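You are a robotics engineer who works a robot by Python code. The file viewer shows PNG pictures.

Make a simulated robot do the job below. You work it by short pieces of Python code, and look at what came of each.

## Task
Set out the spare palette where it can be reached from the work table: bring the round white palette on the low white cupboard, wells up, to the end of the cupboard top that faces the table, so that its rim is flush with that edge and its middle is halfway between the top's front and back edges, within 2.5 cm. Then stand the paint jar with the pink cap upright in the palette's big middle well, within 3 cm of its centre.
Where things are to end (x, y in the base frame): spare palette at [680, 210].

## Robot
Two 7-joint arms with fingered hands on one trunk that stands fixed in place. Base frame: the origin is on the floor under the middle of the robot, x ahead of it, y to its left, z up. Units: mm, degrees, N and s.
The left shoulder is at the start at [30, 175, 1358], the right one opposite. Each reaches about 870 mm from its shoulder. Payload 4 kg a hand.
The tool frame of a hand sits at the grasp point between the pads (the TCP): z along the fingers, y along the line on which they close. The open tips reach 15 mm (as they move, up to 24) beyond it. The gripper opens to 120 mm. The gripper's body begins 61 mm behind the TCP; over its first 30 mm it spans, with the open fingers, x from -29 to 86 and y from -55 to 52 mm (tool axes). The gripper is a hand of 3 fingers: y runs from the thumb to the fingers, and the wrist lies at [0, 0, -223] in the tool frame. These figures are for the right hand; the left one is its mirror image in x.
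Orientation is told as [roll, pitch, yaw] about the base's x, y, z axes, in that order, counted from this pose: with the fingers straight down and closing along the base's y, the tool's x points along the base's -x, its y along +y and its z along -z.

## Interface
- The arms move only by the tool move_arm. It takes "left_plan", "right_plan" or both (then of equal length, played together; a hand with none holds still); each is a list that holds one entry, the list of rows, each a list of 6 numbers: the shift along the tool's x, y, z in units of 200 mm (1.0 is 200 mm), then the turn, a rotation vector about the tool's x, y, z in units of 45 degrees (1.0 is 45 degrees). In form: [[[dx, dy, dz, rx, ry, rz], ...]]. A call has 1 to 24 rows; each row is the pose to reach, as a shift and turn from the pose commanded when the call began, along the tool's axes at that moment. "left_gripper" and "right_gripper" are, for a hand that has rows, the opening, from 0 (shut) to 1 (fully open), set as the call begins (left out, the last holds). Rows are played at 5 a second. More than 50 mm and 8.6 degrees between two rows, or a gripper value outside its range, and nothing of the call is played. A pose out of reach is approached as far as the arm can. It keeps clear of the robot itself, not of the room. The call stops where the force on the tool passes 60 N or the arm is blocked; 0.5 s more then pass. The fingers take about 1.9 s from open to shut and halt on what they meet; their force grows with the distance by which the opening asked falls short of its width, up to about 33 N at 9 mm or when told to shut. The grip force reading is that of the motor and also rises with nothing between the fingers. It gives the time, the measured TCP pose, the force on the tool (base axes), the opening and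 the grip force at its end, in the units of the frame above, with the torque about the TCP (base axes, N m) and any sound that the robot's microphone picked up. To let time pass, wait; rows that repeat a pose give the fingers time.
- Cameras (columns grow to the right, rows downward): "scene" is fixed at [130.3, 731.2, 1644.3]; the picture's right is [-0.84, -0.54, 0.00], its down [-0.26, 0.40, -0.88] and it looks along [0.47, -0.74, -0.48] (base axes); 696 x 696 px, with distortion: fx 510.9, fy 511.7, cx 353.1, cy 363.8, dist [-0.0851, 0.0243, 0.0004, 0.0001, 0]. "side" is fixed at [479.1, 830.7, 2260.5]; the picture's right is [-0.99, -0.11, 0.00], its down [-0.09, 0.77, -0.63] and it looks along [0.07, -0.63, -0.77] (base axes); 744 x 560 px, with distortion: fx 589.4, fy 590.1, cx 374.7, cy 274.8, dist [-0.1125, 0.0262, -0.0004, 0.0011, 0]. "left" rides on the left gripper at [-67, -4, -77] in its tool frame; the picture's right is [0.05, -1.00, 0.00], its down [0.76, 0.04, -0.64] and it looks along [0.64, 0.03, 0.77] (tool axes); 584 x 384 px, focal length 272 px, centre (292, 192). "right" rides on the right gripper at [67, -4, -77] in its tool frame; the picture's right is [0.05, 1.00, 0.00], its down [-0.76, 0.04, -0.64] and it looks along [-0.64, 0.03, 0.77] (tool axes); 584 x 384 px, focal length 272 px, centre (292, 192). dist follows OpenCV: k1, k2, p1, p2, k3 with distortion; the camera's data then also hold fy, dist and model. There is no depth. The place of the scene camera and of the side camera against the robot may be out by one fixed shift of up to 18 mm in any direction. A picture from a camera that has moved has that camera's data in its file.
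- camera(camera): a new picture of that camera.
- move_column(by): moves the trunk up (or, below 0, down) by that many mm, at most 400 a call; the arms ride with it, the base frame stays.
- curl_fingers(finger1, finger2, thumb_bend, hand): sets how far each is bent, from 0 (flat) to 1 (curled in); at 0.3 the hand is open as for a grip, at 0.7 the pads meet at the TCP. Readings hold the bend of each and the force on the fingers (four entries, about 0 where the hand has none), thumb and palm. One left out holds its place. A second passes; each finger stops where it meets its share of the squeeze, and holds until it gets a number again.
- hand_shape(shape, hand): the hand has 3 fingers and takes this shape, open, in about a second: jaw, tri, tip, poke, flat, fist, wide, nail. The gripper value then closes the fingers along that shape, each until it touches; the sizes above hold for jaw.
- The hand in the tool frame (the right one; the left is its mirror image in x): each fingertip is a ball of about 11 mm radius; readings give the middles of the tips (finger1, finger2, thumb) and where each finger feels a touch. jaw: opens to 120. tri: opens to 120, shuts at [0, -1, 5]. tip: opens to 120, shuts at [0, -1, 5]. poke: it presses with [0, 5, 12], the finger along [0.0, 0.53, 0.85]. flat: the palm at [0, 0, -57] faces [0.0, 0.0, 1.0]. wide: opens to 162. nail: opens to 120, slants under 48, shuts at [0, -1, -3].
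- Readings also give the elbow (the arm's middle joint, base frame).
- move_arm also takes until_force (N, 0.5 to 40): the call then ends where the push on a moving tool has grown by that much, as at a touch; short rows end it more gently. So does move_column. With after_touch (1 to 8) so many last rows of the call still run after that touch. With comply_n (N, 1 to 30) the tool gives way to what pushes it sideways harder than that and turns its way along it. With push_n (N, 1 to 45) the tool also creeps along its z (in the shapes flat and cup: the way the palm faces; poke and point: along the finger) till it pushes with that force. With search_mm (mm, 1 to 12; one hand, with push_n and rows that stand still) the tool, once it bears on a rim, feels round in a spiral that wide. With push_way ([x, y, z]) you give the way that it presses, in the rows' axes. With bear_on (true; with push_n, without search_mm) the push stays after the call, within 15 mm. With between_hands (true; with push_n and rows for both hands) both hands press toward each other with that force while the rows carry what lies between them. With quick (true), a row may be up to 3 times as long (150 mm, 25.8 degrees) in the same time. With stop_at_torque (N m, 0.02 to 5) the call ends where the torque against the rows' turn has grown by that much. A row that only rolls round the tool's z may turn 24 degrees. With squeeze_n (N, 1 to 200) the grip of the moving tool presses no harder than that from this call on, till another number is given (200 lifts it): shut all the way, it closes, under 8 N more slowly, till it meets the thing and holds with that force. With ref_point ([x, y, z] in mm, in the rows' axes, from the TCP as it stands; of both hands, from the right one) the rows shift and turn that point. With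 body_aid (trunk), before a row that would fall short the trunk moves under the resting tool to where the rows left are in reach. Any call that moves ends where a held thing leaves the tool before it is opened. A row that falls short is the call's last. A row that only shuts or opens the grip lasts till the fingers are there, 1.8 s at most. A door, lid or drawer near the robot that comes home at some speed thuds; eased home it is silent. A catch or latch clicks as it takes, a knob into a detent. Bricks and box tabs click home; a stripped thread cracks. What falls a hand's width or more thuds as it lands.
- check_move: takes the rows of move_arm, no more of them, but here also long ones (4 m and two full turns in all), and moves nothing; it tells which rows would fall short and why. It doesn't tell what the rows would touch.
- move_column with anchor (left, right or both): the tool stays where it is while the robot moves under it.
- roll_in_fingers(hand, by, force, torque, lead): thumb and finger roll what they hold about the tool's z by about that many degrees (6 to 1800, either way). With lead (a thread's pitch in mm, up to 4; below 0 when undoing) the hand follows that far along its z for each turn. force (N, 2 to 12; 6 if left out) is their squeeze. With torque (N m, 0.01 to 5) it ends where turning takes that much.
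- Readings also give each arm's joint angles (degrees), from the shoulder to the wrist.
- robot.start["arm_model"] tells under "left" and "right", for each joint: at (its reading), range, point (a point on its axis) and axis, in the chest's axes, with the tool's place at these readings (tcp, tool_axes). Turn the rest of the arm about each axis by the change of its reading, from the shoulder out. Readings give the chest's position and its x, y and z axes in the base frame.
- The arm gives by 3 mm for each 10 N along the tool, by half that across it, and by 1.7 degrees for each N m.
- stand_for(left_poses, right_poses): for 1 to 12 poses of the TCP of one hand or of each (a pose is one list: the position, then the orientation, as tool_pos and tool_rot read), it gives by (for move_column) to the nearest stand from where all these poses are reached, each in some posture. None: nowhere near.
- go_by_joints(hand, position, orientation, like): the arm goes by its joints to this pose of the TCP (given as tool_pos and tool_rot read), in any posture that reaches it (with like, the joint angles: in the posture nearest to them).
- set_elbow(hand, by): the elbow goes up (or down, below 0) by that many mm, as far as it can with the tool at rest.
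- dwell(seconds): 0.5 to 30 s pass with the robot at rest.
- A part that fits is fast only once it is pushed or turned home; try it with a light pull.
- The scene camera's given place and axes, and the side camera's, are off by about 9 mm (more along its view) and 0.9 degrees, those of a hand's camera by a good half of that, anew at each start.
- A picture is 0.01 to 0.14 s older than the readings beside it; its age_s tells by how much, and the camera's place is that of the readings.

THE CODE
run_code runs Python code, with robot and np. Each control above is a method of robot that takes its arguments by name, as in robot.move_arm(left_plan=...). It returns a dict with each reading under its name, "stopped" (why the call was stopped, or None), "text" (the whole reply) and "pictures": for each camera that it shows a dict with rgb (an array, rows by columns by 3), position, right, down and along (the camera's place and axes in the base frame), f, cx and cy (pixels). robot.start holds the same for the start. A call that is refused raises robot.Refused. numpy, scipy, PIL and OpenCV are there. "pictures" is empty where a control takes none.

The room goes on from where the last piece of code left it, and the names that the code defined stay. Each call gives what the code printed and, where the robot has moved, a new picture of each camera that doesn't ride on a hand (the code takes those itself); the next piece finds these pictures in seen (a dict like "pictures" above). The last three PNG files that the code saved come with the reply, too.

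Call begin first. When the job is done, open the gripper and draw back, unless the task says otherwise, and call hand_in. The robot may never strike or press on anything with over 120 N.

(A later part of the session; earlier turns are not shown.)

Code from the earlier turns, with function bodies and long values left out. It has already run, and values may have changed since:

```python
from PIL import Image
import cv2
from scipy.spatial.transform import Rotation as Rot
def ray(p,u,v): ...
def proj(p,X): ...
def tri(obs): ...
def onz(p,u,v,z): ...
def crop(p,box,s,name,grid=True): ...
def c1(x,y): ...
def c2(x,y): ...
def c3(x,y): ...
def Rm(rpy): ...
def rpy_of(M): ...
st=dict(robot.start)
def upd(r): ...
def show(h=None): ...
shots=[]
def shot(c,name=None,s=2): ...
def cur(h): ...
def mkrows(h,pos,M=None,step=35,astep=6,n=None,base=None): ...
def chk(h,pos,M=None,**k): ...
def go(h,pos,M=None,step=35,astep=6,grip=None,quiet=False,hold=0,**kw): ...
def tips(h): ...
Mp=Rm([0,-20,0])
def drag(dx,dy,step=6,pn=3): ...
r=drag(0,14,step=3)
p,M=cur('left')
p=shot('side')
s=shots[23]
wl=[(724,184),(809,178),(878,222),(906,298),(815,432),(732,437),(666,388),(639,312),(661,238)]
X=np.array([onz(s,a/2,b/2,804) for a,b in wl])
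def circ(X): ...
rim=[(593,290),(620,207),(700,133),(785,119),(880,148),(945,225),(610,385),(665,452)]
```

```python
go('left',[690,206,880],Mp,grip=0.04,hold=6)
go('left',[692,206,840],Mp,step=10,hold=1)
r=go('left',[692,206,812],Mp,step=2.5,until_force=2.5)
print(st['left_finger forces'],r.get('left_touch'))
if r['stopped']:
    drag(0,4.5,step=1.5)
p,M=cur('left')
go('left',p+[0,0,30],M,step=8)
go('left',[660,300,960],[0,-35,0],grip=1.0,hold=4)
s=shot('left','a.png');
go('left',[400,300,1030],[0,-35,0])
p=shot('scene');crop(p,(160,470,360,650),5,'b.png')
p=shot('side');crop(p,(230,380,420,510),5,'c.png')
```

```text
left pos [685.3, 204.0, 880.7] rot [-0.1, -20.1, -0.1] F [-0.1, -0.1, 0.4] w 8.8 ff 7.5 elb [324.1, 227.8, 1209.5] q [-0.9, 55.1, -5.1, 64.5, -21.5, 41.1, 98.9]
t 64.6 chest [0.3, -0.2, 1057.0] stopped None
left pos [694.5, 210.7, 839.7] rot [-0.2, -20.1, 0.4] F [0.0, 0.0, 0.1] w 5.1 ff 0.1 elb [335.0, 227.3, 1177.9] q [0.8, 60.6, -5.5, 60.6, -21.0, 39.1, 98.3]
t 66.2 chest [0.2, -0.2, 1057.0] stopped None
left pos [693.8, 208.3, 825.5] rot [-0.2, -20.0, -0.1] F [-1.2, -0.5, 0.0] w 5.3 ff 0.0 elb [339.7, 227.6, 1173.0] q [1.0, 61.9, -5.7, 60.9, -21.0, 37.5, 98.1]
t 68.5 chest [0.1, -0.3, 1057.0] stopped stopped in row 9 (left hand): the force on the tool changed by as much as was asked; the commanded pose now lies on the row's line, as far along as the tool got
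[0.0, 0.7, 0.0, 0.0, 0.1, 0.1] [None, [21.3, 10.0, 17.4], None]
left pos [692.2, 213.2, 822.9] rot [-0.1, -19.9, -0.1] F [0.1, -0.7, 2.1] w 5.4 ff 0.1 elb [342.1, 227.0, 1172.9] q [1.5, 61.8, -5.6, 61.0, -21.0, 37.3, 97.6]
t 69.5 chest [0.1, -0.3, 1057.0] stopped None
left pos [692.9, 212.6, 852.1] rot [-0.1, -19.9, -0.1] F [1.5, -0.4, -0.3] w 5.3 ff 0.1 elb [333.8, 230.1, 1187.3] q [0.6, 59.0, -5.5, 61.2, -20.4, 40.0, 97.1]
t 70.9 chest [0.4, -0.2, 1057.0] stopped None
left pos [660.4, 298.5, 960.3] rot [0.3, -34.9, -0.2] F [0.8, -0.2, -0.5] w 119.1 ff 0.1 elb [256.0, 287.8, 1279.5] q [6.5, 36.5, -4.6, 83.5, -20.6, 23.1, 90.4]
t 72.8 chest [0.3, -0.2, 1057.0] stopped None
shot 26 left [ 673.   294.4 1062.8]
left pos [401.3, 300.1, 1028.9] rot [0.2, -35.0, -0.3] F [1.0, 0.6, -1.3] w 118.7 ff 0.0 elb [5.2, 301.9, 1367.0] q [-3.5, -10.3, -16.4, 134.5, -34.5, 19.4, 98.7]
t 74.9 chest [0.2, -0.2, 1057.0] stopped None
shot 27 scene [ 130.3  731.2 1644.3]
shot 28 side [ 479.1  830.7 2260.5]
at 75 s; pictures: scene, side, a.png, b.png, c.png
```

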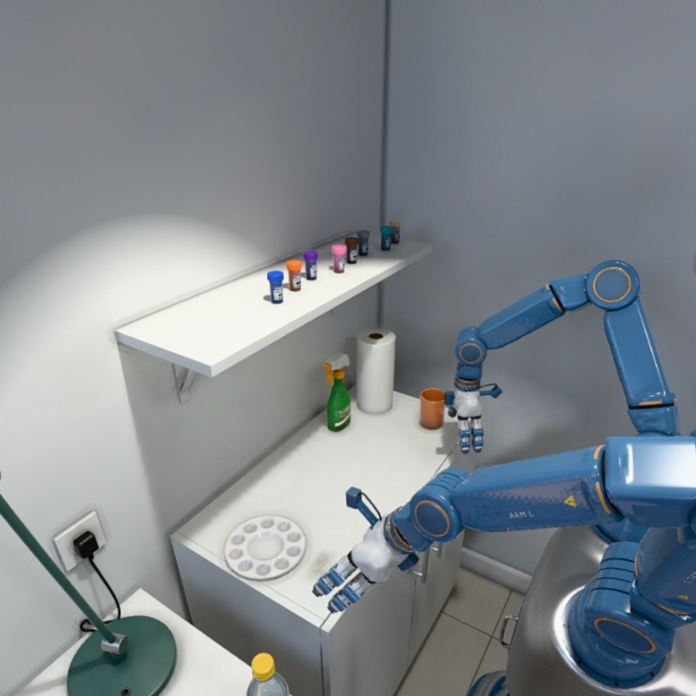

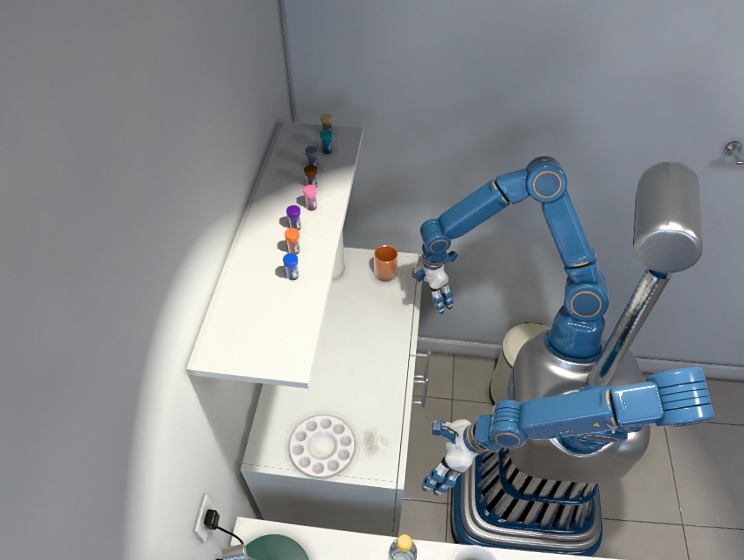

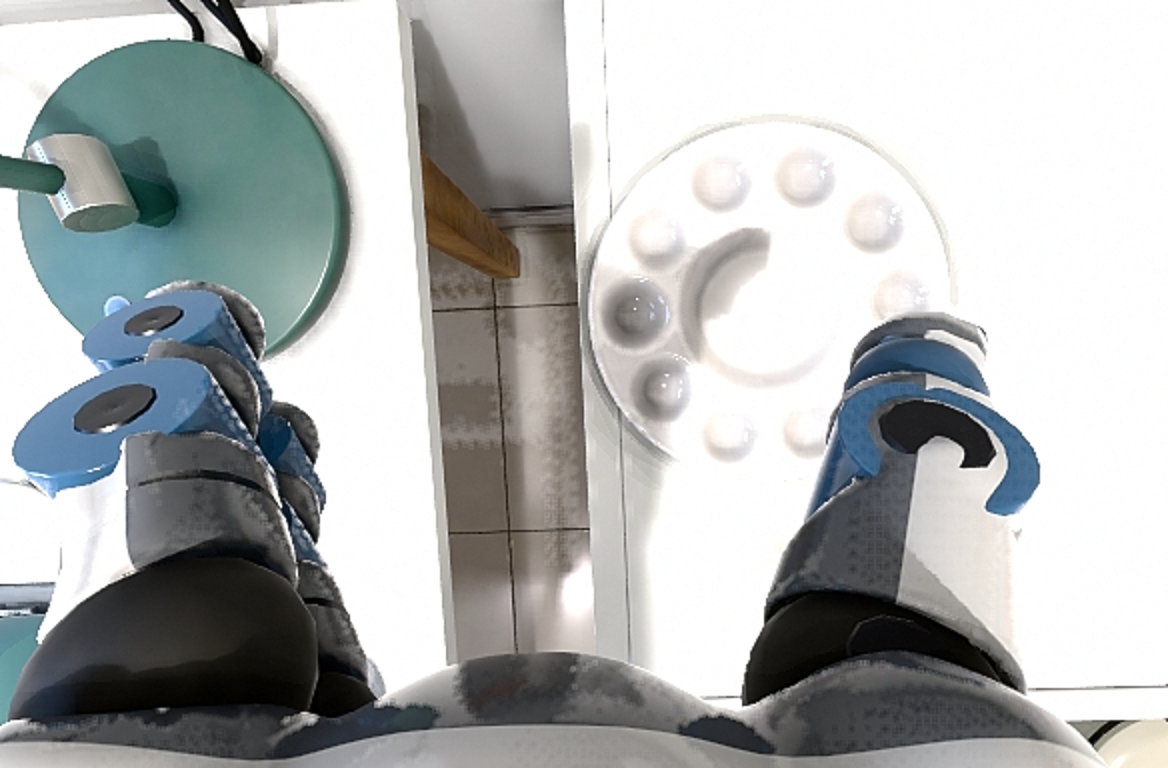

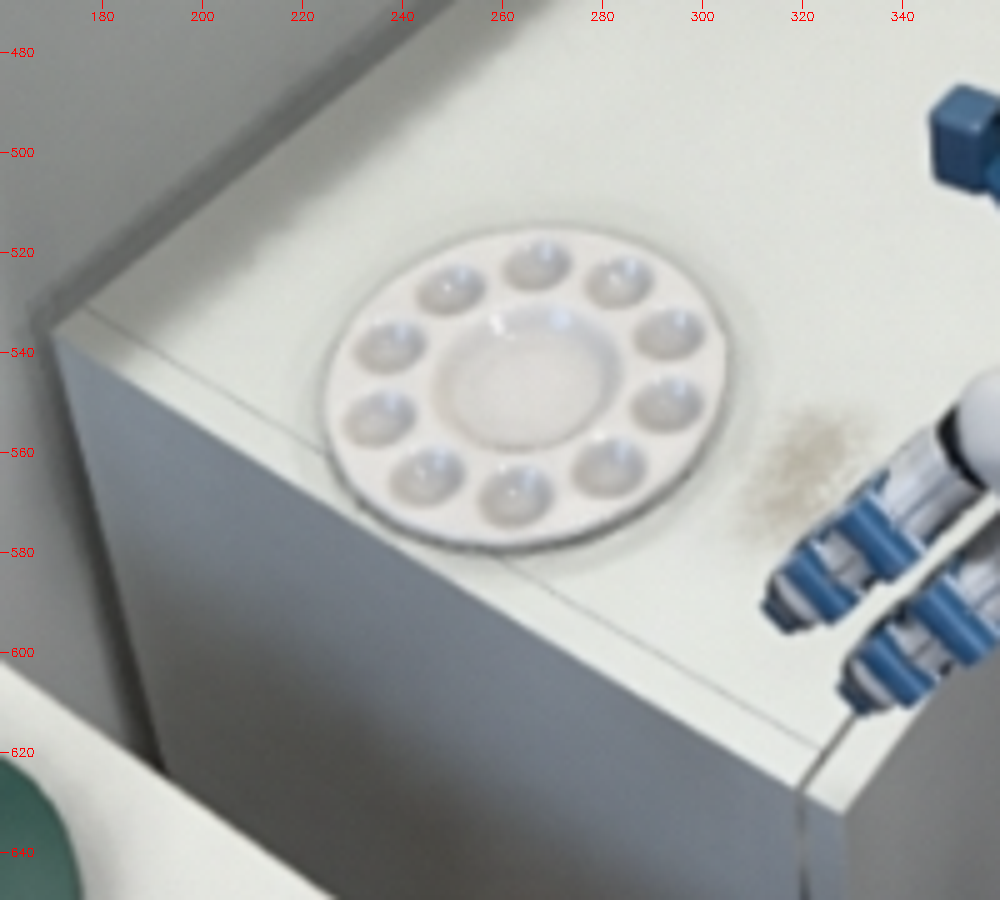

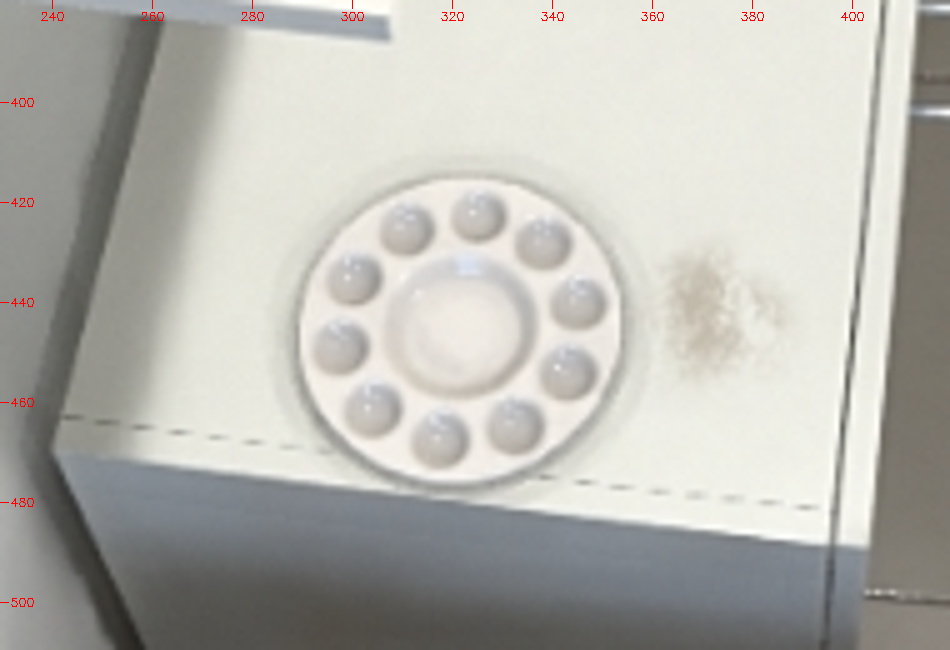

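```python
go('right',[430,-220,1060],[0,0,0])
r=upd(robot.move_column(by=370)); show()
def Rtilt(theta,yaw=0,spin=0):
    return Rot.from_euler('z',yaw,degrees=True).as_matrix()@Rm([0,-theta,0])@Rot.from_euler('z',spin,degrees=True).as_matrix()
go('right',[450,-190,1440],Rtilt(0,0,90),astep=7)
go('right',[470,-170,1440],Rtilt(10,0,175),astep=7)
go('right',[600,-165,1440],Rtilt(65,0,180),astep=7)
shot('right','a.png')
```

```text
right pos [428.8, -222.2, 1060.9] rot [-0.2, -0.1, -0.3] F [0.3, -0.4, 0.2] w 119.0 ff 0.0 elb [130.2, -283.1, 1358.1] q [2.0, 11.8, 8.2, 101.8, -23.3, 70.3, -75.1]
t 76.6 chest [-0.1, -0.2, 1057.0] stopped None
left pos [402.2, 299.7, 1398.1] rot [-0.1, -35.0, 0.2] F [-0.1, -0.3, -0.5] w 118.6 ff 0.0 elb [3.2, 298.8, 1734.3] q [-0.2, -10.4, -13.3, 134.3, -32.2, 19.4, 97.0]
right pos [429.1, -221.2, 1430.9] rot [-0.2, -0.1, -0.2] F [-0.2, 0.4, -0.9] w 119.0 ff 0.0 elb [132.9, -284.0, 1720.2] q [2.1, 11.8, 8.5, 101.4, -23.3, 70.7, -75.2]
t 81.8 chest [-0.6, 0.1, 1423.7] stopped None
right pos [448.6, -190.0, 1441.0] rot [-0.2, 0.2, -89.9] F [0.3, -0.1, -0.3] w 119.0 ff 0.1 elb [152.2, -261.0, 1722.7] q [-9.5, 15.9, -0.5, 95.7, -20.4, 72.9, 15.7]
t 84.9 chest [-0.3, 0.3, 1423.8] stopped None
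right pos [470.9, -171.0, 1439.3] rot [0.8, 10.0, -174.9] F [-0.5, 0.0, -0.1] w 119.0 ff 0.0 elb [141.1, -250.1, 1730.5] q [-21.1, 14.1, -11.0, 100.8, -21.5, 60.3, 103.7]
t 88.0 chest [-0.5, 0.2, 1423.8] stopped None
right pos [600.9, -162.8, 1440.2] rot [0.2, 65.2, -179.8] F [-0.4, -0.6, -0.1] w 119.0 ff 0.0 elb [161.6, -121.2, 1730.5] q [-58.4, 34.2, -64.1, 119.9, -13.2, -23.0, 111.1]
t 91.1 chest [1.8, 0.3, 1425.4] stopped None
shot 29 right [ 559.2 -159.  1533.6]
at 91 s; pictures: scene, side, a.png
```

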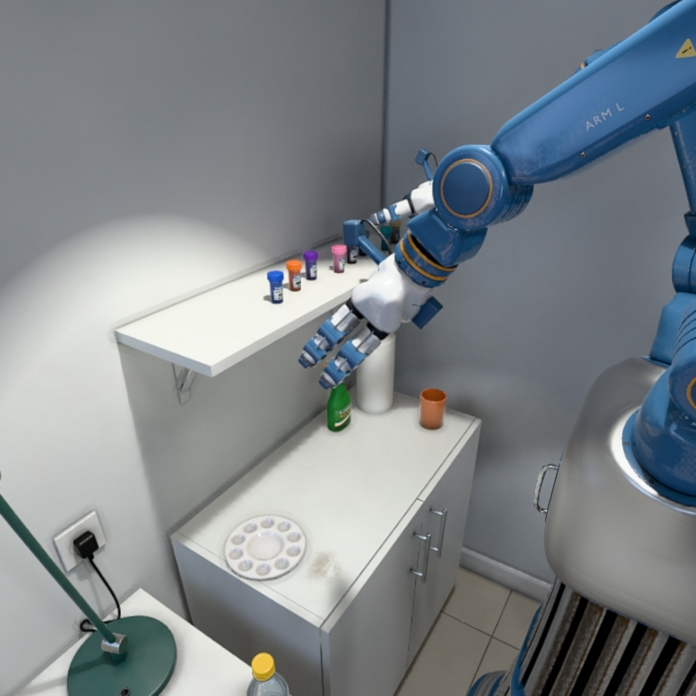

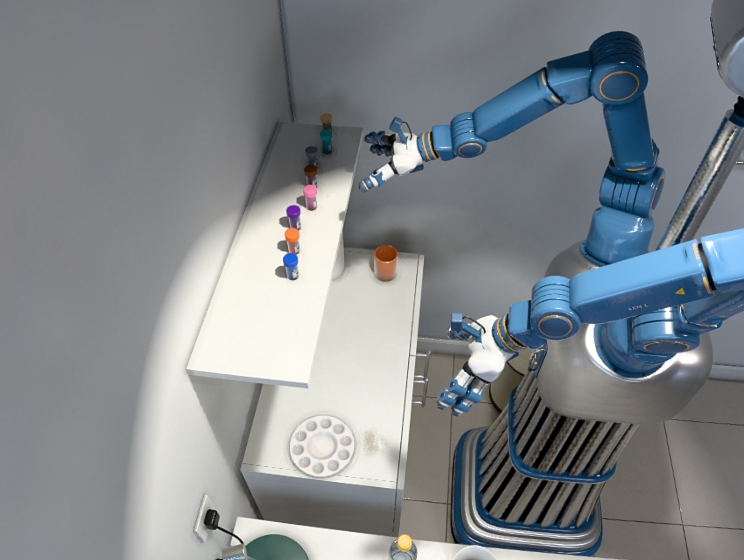

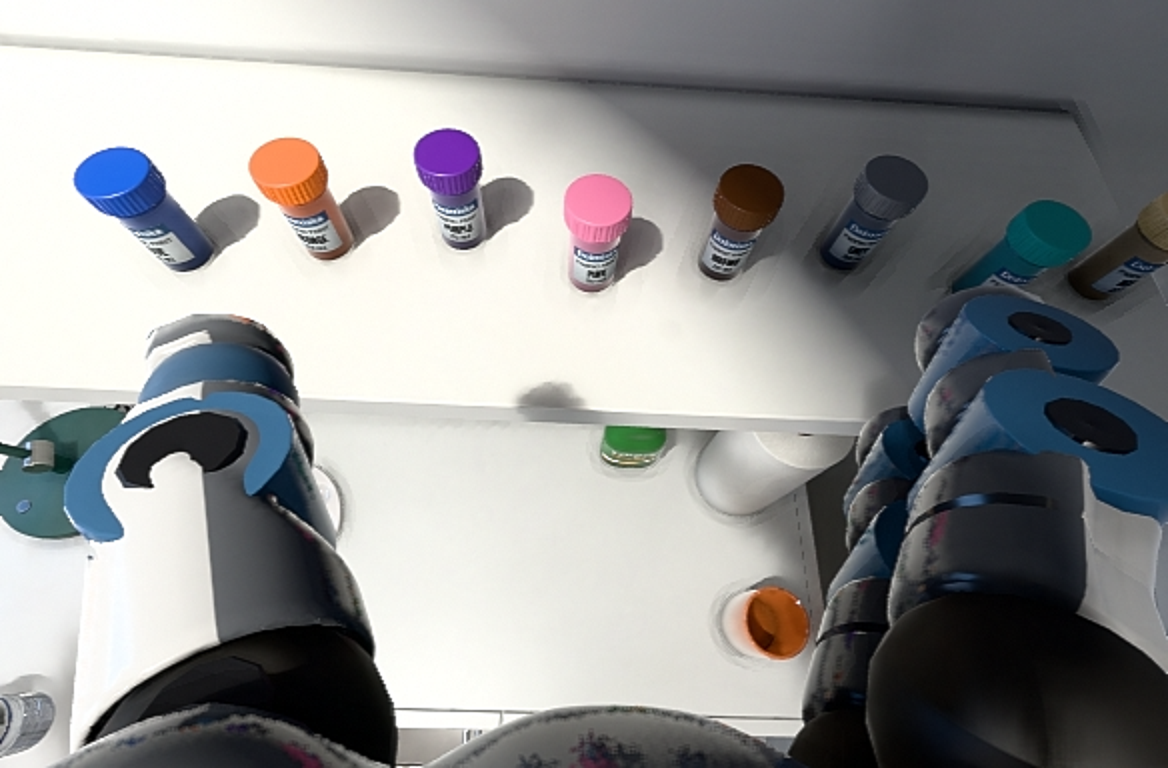

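```python
go('right',[660,-90,1420],Rtilt(55,0,180));a=shot('right')
go('right',[660,-240,1420],Rtilt(55,0,180));b=shot('right')
go('right',[735,-165,1410],Rtilt(40,0,180));c=shot('right')
go('right',[630,-165,1345],Rtilt(70,0,180));d=shot('right')
Image.fromarray(np.vstack([np.hstack([a['rgb'],b['rgb']]),np.hstack([c['rgb'],d['rgb']])])).save('a.png')
```

```text
right pos [659.3, -91.6, 1419.4] rot [-0.2, 54.9, 179.6] F [-0.1, 0.3, -1.2] w 119.0 ff 0.0 elb [207.7, -97.1, 1697.5] q [-49.5, 42.5, -49.5, 99.0, -11.3, -0.9, 114.9]
t 92.3 chest [1.9, 0.5, 1425.4] stopped None
shot 30 right [ 636.2  -87.  1518. ]
right pos [661.2, -240.2, 1423.1] rot [-0.1, 54.9, -179.6] F [0.4, -0.1, 0.2] w 119.0 ff 0.0 elb [209.8, -236.2, 1701.5] q [-16.8, 27.5, -25.4, 99.2, -22.5, -1.0, 101.8]
t 93.8 chest [2.2, 0.3, 1425.4] stopped None
shot 31 right [ 637.1 -236.4 1521.1]
right pos [733.2, -164.9, 1410.0] rot [0.1, 40.2, 180.0] F [0.4, -0.2, -0.4] w 119.0 ff 0.1 elb [288.4, -194.1, 1636.9] q [-13.7, 46.1, -13.9, 63.9, -19.7, 32.8, 103.3]
t 95.1 chest [1.4, -0.0, 1425.0] stopped None
shot 32 right [ 735.3 -160.3 1510.3]
right pos [632.9, -163.2, 1344.0] rot [-0.1, 69.9, 180.0] F [-0.9, -0.2, -0.5] w 119.0 ff 0.0 elb [247.0, -72.9, 1661.2] q [-44.8, 52.7, -56.4, 117.9, -7.9, -43.9, 116.6]
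t 96.6 chest [0.7, -0.0, 1426.7] stopped None
shot 33 right [ 583.2 -158.9 1432.9]
at 97 s; pictures: scene, side, a.png
```

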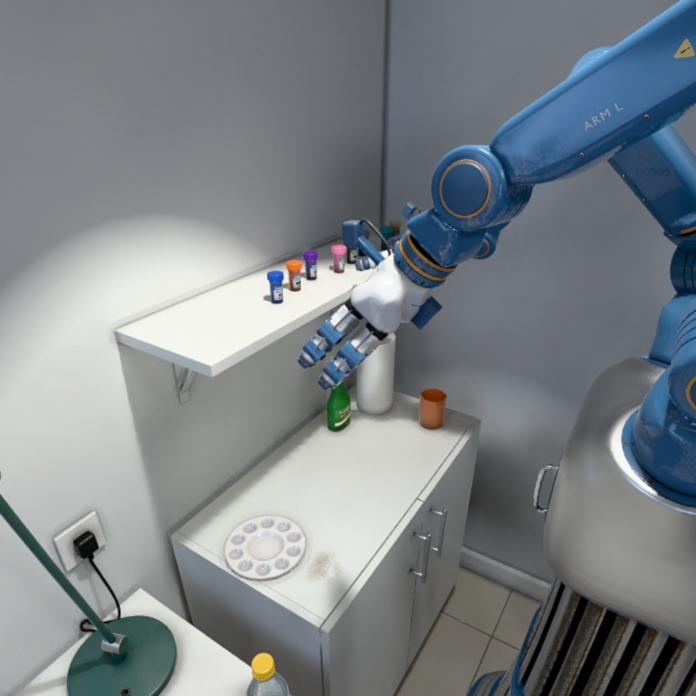

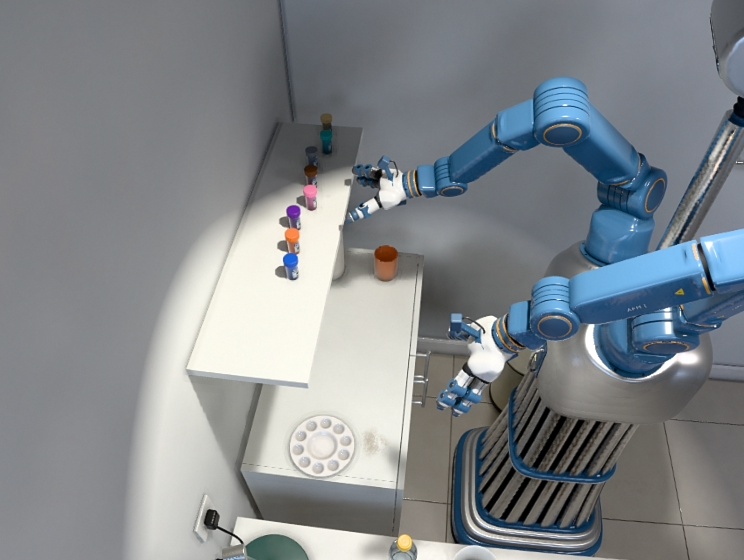

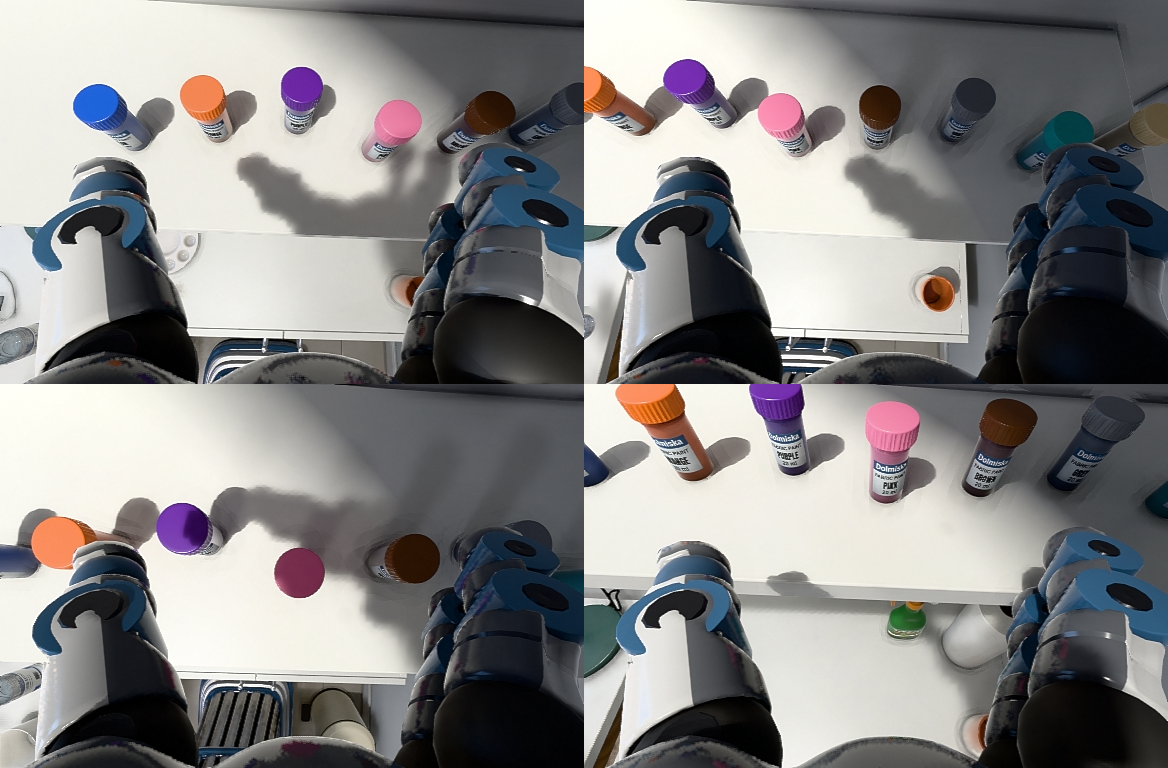

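```python
J={'pink':{29:(598.5/2,199/2),30:(400,118),31:(196,111),32:(299.5,188.5),33:(309,31)},
'purple':{29:(447.5/2,151/2),30:(302,84),31:(102,76),32:(182,144.5)},
'brown':{29:(750/2,188/2),30:(492,109),31:(296,102),32:(415,174.5),33:(427,28)}}
for k,v in J.items(): print(k,tri([(shots[i],*uv) for i,uv in v.items()]))
crop(shots[33],(260,5,360,130),8,'a.png')
crop(shots[32],(260,150,340,230),8,'b.png')
print('shelf edge',[onz(shots[i],u,v,1275) for i,u,v in [(29,292,204),(30,292,233),(31,292,234),(32,292,289),(33,292,202)]])
```

```text
pink (array([ 739.9, -170.7, 1345.3]), [0.9, 1.4, 0.8, 1.5, 0.7])
purple (array([ 763.4,  -99.7, 1346.1]), [0.9, 1.8, 1.2, 1.6])
brown (array([ 751.7, -241.8, 1344.9]), [1.0, 1.7, 1.0, 1.9, 0.8])
shelf edge [array([ 666.7, -170. , 1275. ]), array([ 663.4,  -96.8, 1275. ]), array([ 663.7, -246.1, 1275. ]), array([ 652.6, -172.4, 1275. ]), array([ 666.3, -165.3, 1275. ])]
at 97 s; pictures: a.png, b.png
```

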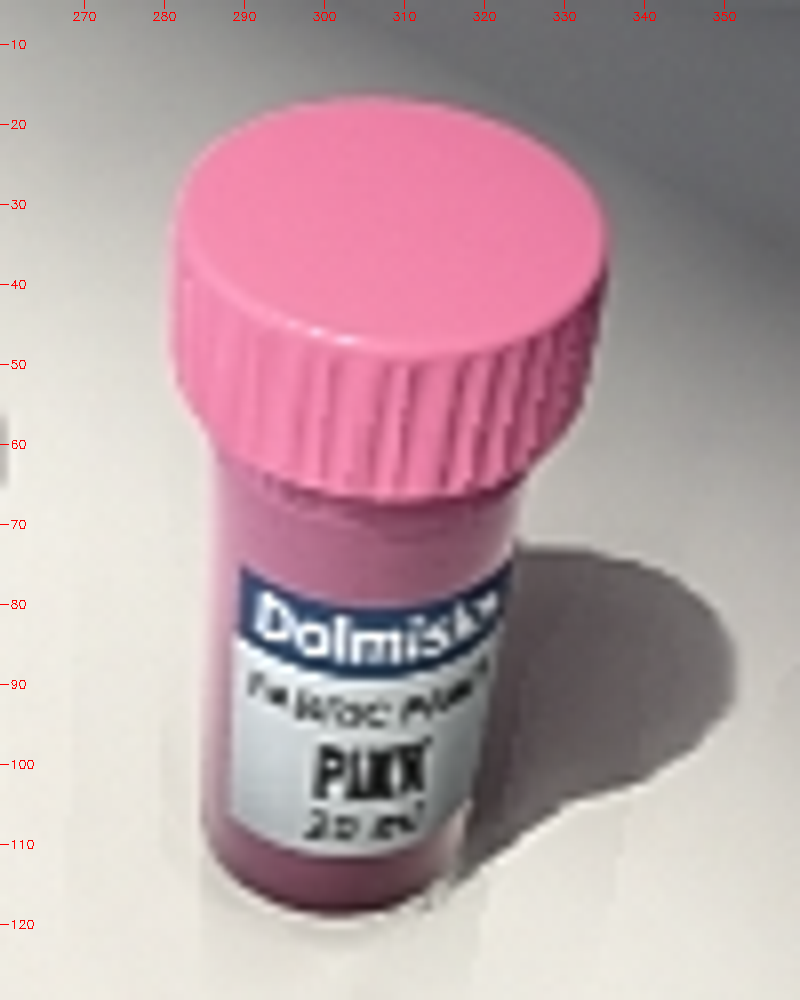

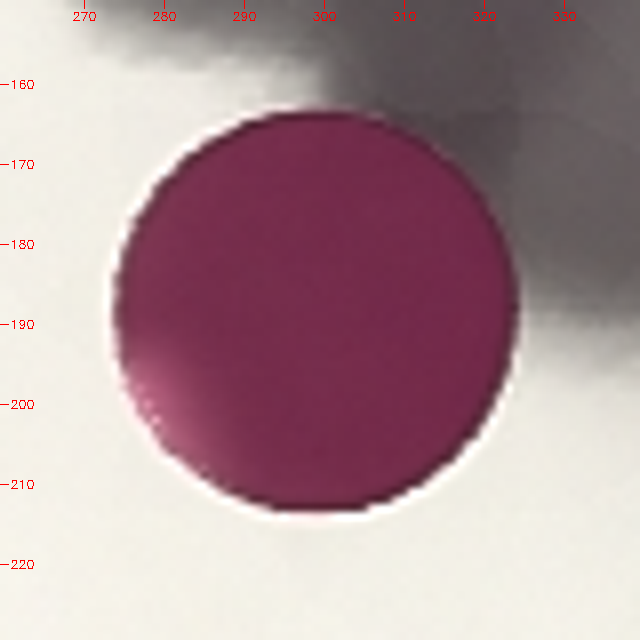

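```python
def onx(p,u,v,x):
    o,d=ray(p,u,v);return (o+d*(x-o[0])/d[0]).round(1)
s=shots[33]
print('cap top front',onx(s,308,49.5,740-15.3),'cap low front',onx(s,306,67.5,740-15.3),'bottom front',onx(s,301.5,119.5,740-12))
print('body',onx(s,285,105,740),onx(s,318.5,105,740),onx(s,286.5,65,740),onx(s,325,68,740))
go('right',[690,-170,1390],Rtilt(40,0,180),grip=0.45,hold=5)
p=shot('right')
img=cv2.resize(p['rgb'],None,fx=2,fy=2,interpolation=cv2.INTER_CUBIC)
T=tips('right');print(T,st['right_fingertips'])
for t in T:
    uv=proj(p,t)[0];dd=np.linalg.norm(t-p['position'])
    cv2.circle(img,(int(uv[0]*2),int(uv[1]*2)),int(2*272*11/dd),(0,255,0),1)
uv=proj(p,[739.9,-170.7,1345.3])[0];cv2.circle(img,(int(uv[0]*2),int(uv[1]*2)),3,(0,255,0),1)
Image.fromarray(img).save('a.png')
pp,MM=cur('right');print('cam in tool',MM.T@(p['position']-pp))
print(robot.stand_for(right_poses=[[680,214,835]+list(rpy_of(Rtilt(40,30,180)))])['text'])
print(robot.stand_for(right_poses=[[680,214,835]+list(rpy_of(Rtilt(35,30,180)))])['text'])
```

```text
cap top front [ 724.7 -169.5 1343.3] cap low front [ 724.7 -169.5 1332.3] bottom front [ 728.  -170.5 1287.5]
body [ 740.  -158.  1289.3] [ 740.  -182.8 1291. ] [ 740.  -158.  1322.4] [ 740.  -182.9 1321.8]
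right pos [687.1, -170.9, 1389.2] rot [0.0, 40.1, 179.8] F [0.4, 0.1, -0.5] w 52.8 ff 0.0 elb [254.6, -210.2, 1672.2] q [-14.3, 38.0, -13.7, 82.0, -28.8, 23.8, 111.9]
t 98.7 chest [0.3, 0.2, 1426.7] stopped None
shot 34 right [ 689.8 -167.7 1490.5]
[[ 701.5 -207.4 1395.2]
 [ 678.9 -208.8 1375.9]
 [ 689.1 -131.7 1386.6]] [[15.0, 36.4, 4.8], [-14.7, 37.9, 5.0], [-0.2, -39.2, 3.2]]
cam in tool [ 67.30645466  -3.20940526 -75.75460962]
by: None
by: None
at 99 s; pictures: scene, side, a.png
```

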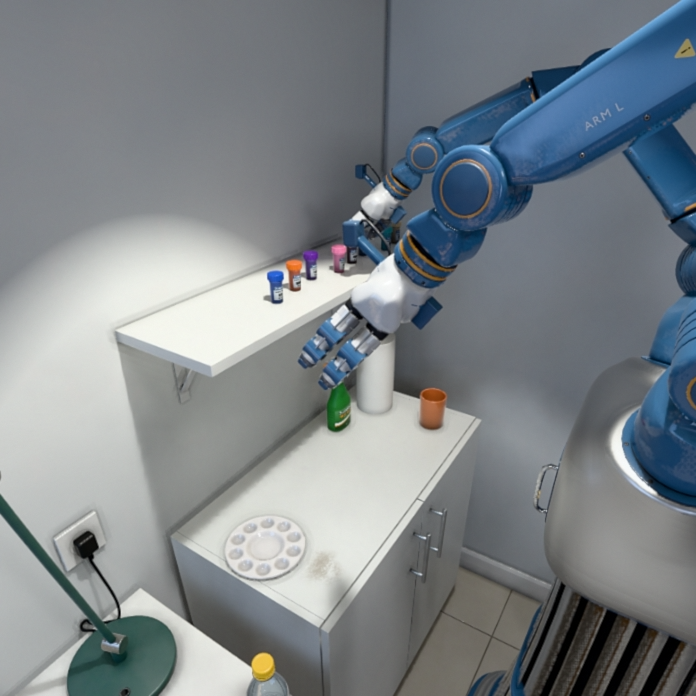

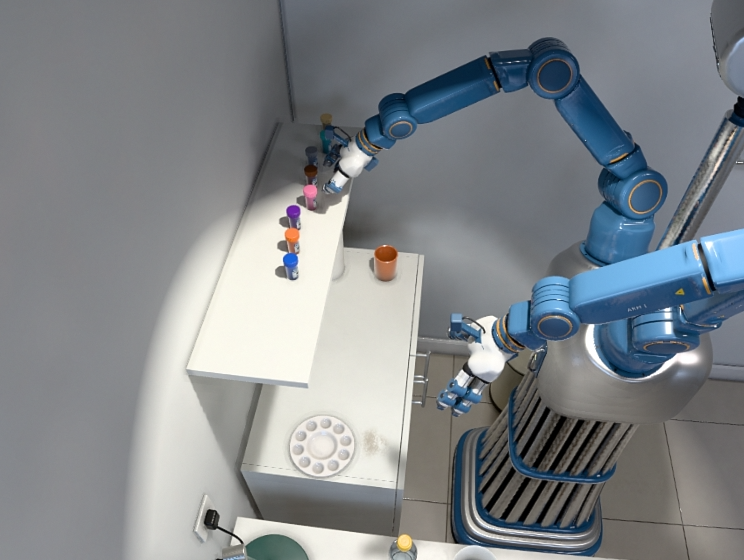

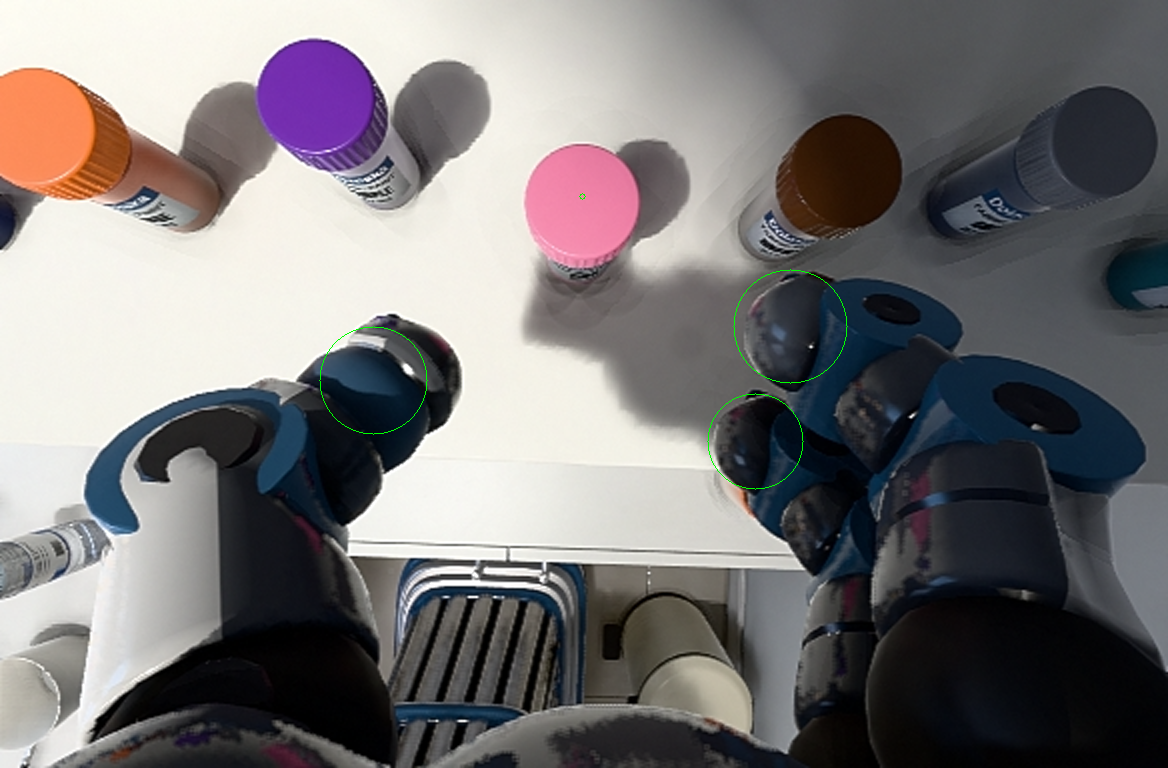

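```python
def sf(h,pos,M):
    r=robot.stand_for(**{h+'_poses':[[float(x) for x in list(pos)+list(rpy_of(M))]]}); return r['text'].replace('\n',' | ')
for th in (35,40,45,50,60):
    for yaw in (15,30,45):
        print('R place',th,yaw,sf('right',[680,214,835],Rtilt(th,yaw,180)))
for th in (20,25,30): print('R pick',th,sf('right',[740,-167,1320],Rtilt(th,0,180)))
for th in (45,50,60): print('L pick',th,sf('left',[740,-167,1320],Rtilt(th,-25,0)))
```

```text
R place 35 15 by: None
R place 35 30 by: None
R place 35 45 by: None
R place 40 15 by: None
R place 40 30 by: None
R place 40 45 by: None
R place 45 15 by: -400.0
R place 45 30 by: -400.0
R place 45 45 by: -400.0
R place 50 15 by: -400.0
R place 50 30 by: -400.0
R place 50 45 by: -400.0
R place 60 15 by: -400.0
R place 60 30 by: -400.0
R place 60 45 by: -400.0
R pick 20 by: None
R pick 25 by: None
R pick 30 by: 0.0
L pick 45 by: None
L pick 50 by: None
L pick 60 by: 0.0
at 99 s; pictures: scene, side
```

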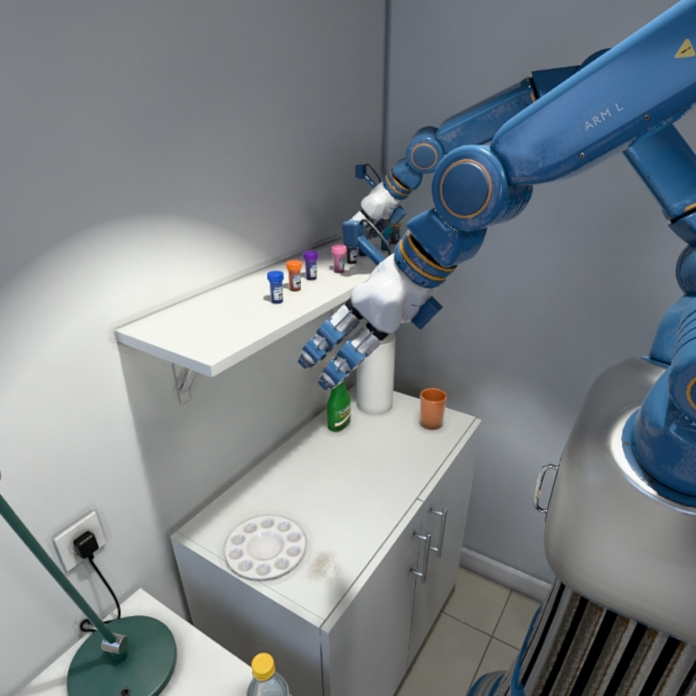

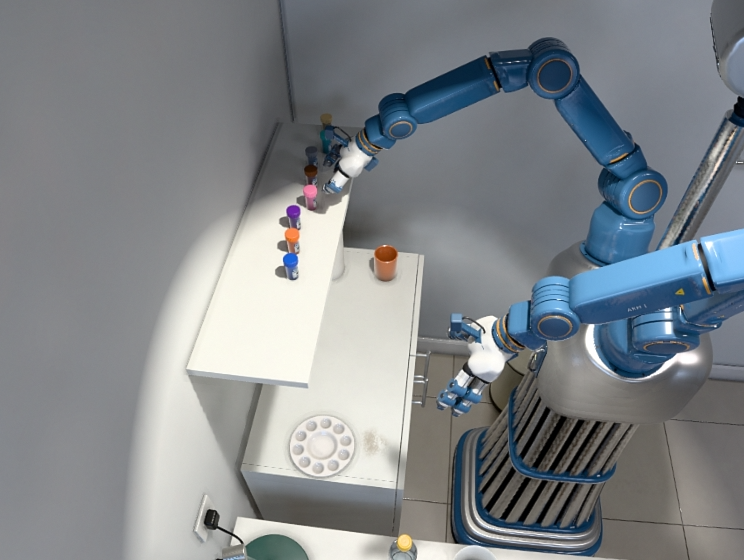

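```python
r=upd(robot.move_arm(right_plan=[[[0]*6]],right_gripper=0.37));show('right')
p=shot('right','a.png');print(st['right_fingertips'])
def tool_pt(p,u,v,xt,pp,MM):
    o,d=ray(p,u,v);o=MM.T@(o-pp);d=MM.T@d
    return (o+d*(xt-o[0])/d[0]).round(1)
for xt in (24,27):
    print(xt,[tool_pt(shots[34],a/2,b/2,xt,pp,MM) for a,b in [(891,309),(962,330),(860,280),(1036,403),(1145,450),(1060,370)]])
for xt in (10,13):
    print(xt,[tool_pt(shots[34],a/2,b/2,xt,pp,MM) for a,b in [(198,440),(85,495),(150,405)]])
```

```text
right pos [687.1, -171.2, 1389.2] rot [-0.1, 40.1, 179.7] F [-0.4, -0.1, -0.1] w 40.9 ff 0.1 elb [254.6, -210.2, 1672.2] q [-14.3, 38.0, -13.8, 82.0, -28.8, 23.8, 111.9]
t 99.6 chest [0.3, -0.1, 1426.7] stopped None
shot 35 right [ 689.8 -168.  1490.4]
[[15.0, 30.4, 3.9], [-15.1, 31.5, 3.6], [-0.3, -31.5, 3.4]]
24 [array([24. , 47.4, -3. ]), array([24. , 56. , -8.1]), array([24., 46.,  6.]), array([ 24. ,  56.8, -24.4]), array([ 24. ,  64.9, -32.1]), array([ 24. ,  65. , -17.1])]
27 [array([27. , 43.9, -8. ]), array([ 27. ,  51.9, -12.8]), array([27. , 42.6,  0.4]), array([ 27. ,  52.6, -27.9]), array([ 27. ,  60.1, -35.1]), array([ 27. ,  60.2, -21.2])]
10 [array([ 10. , -53.7, -23. ]), array([ 10. , -62.1, -32.9]), array([ 10. , -64.1, -16.4])]
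13 [array([ 13. , -51. , -25.8]), array([ 13. , -59.1, -35.1]), array([ 13. , -60.9, -19.5])]
at 100 s; pictures: scene, side, a.png
```

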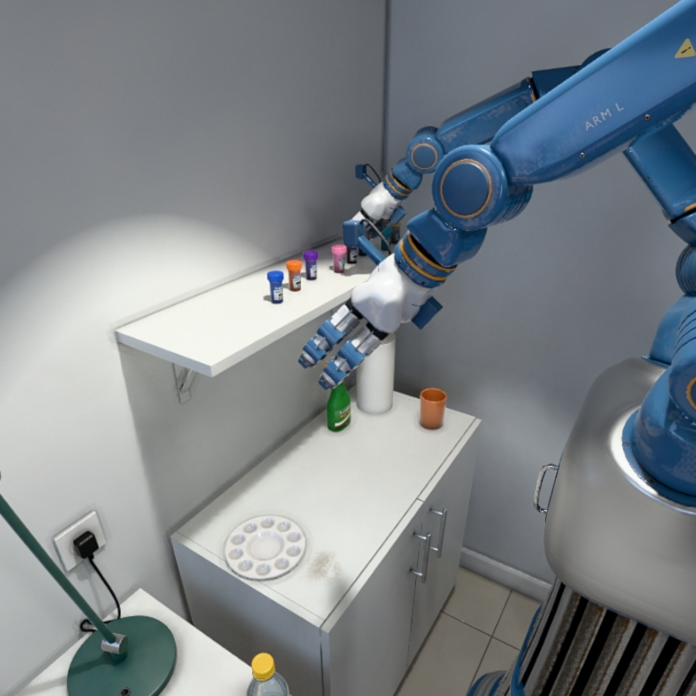

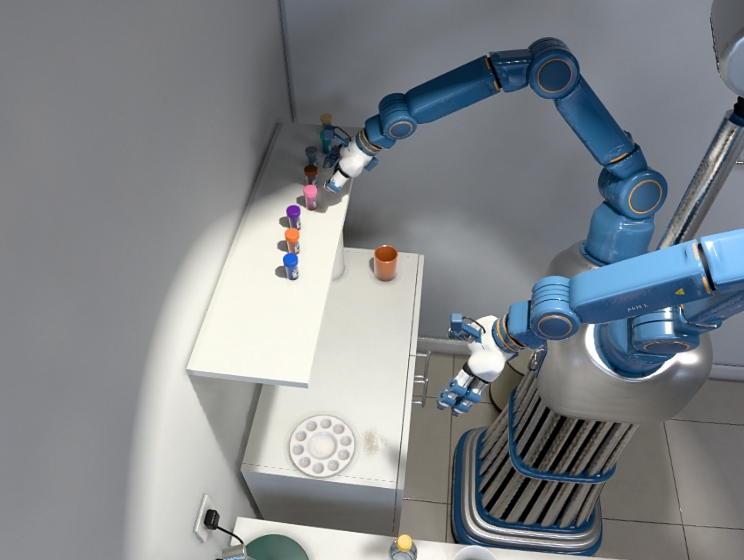

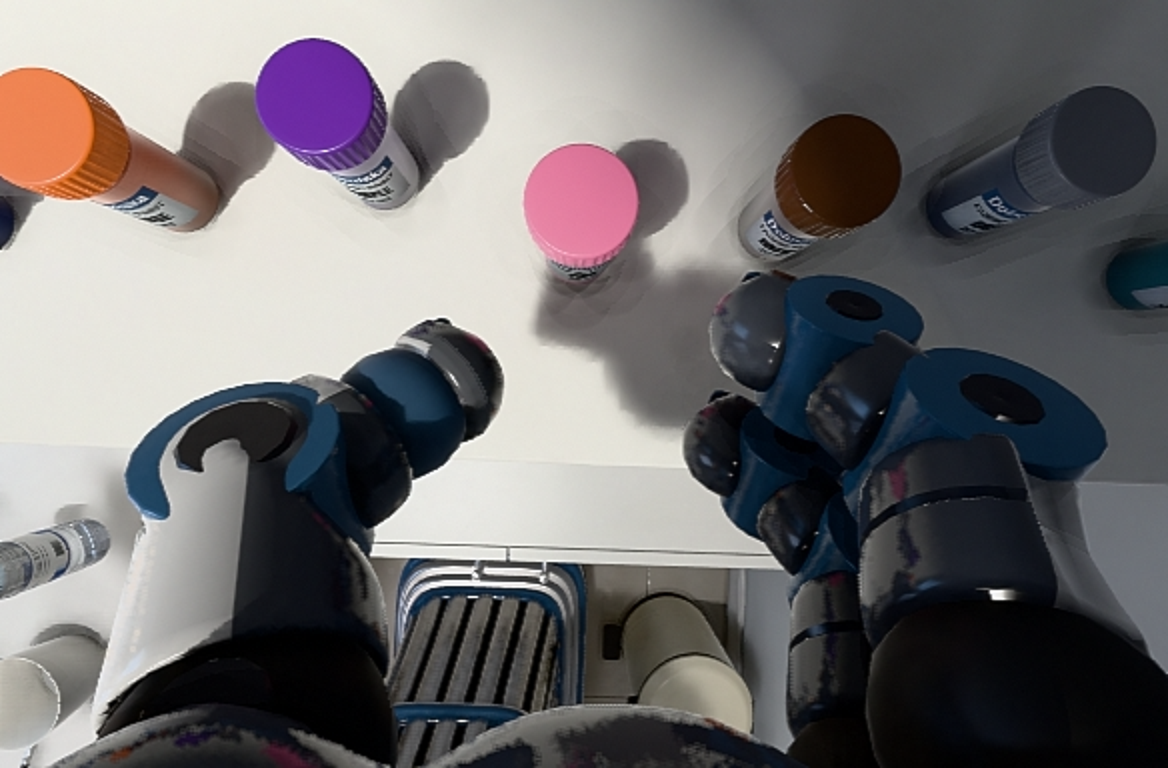

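```python
Mg=Rtilt(55,-4,180)
JAR=np.array([740,-167,1324.])
G=JAR-4*Mg[:,2]
go('right',G-70*Mg[:,2],Mg,step=20,astep=4,grip=0.39,hold=2)
go('right',G-38*Mg[:,2],Mg,step=8,hold=2)
print(tips('right'))
shot('right','a.png')
p=shot('side');crop(p,(260,130,400,250),6,'b.png')
```

```text
right pos [679.8, -162.5, 1365.8] rot [0.0, 54.7, 176.0] F [-0.2, -0.2, 0.6] w 46.6 ff 0.0 elb [247.4, -106.9, 1672.1] q [-40.4, 47.8, -50.8, 98.4, -32.5, -9.1, 137.1]
t 101.3 chest [0.4, 0.2, 1426.6] stopped None
right pos [706.7, -164.1, 1347.9] rot [0.3, 55.3, 176.3] F [-0.1, 0.8, -1.2] w 46.6 ff 0.1 elb [268.6, -105.2, 1648.3] q [-35.3, 52.0, -47.6, 92.0, -31.8, -8.9, 137.0]
t 102.6 chest [0.8, 0.6, 1426.9] stopped None
[[ 716.5 -198.8 1357.1]
 [ 699.7 -198.2 1332.7]
 [ 711.5 -129.9 1346. ]]
shot 36 right [ 682.5 -157.9 1446.7]
shot 37 side [ 479.1  830.7 2260.5]
at 103 s; pictures: scene, side, a.png, b.png
```

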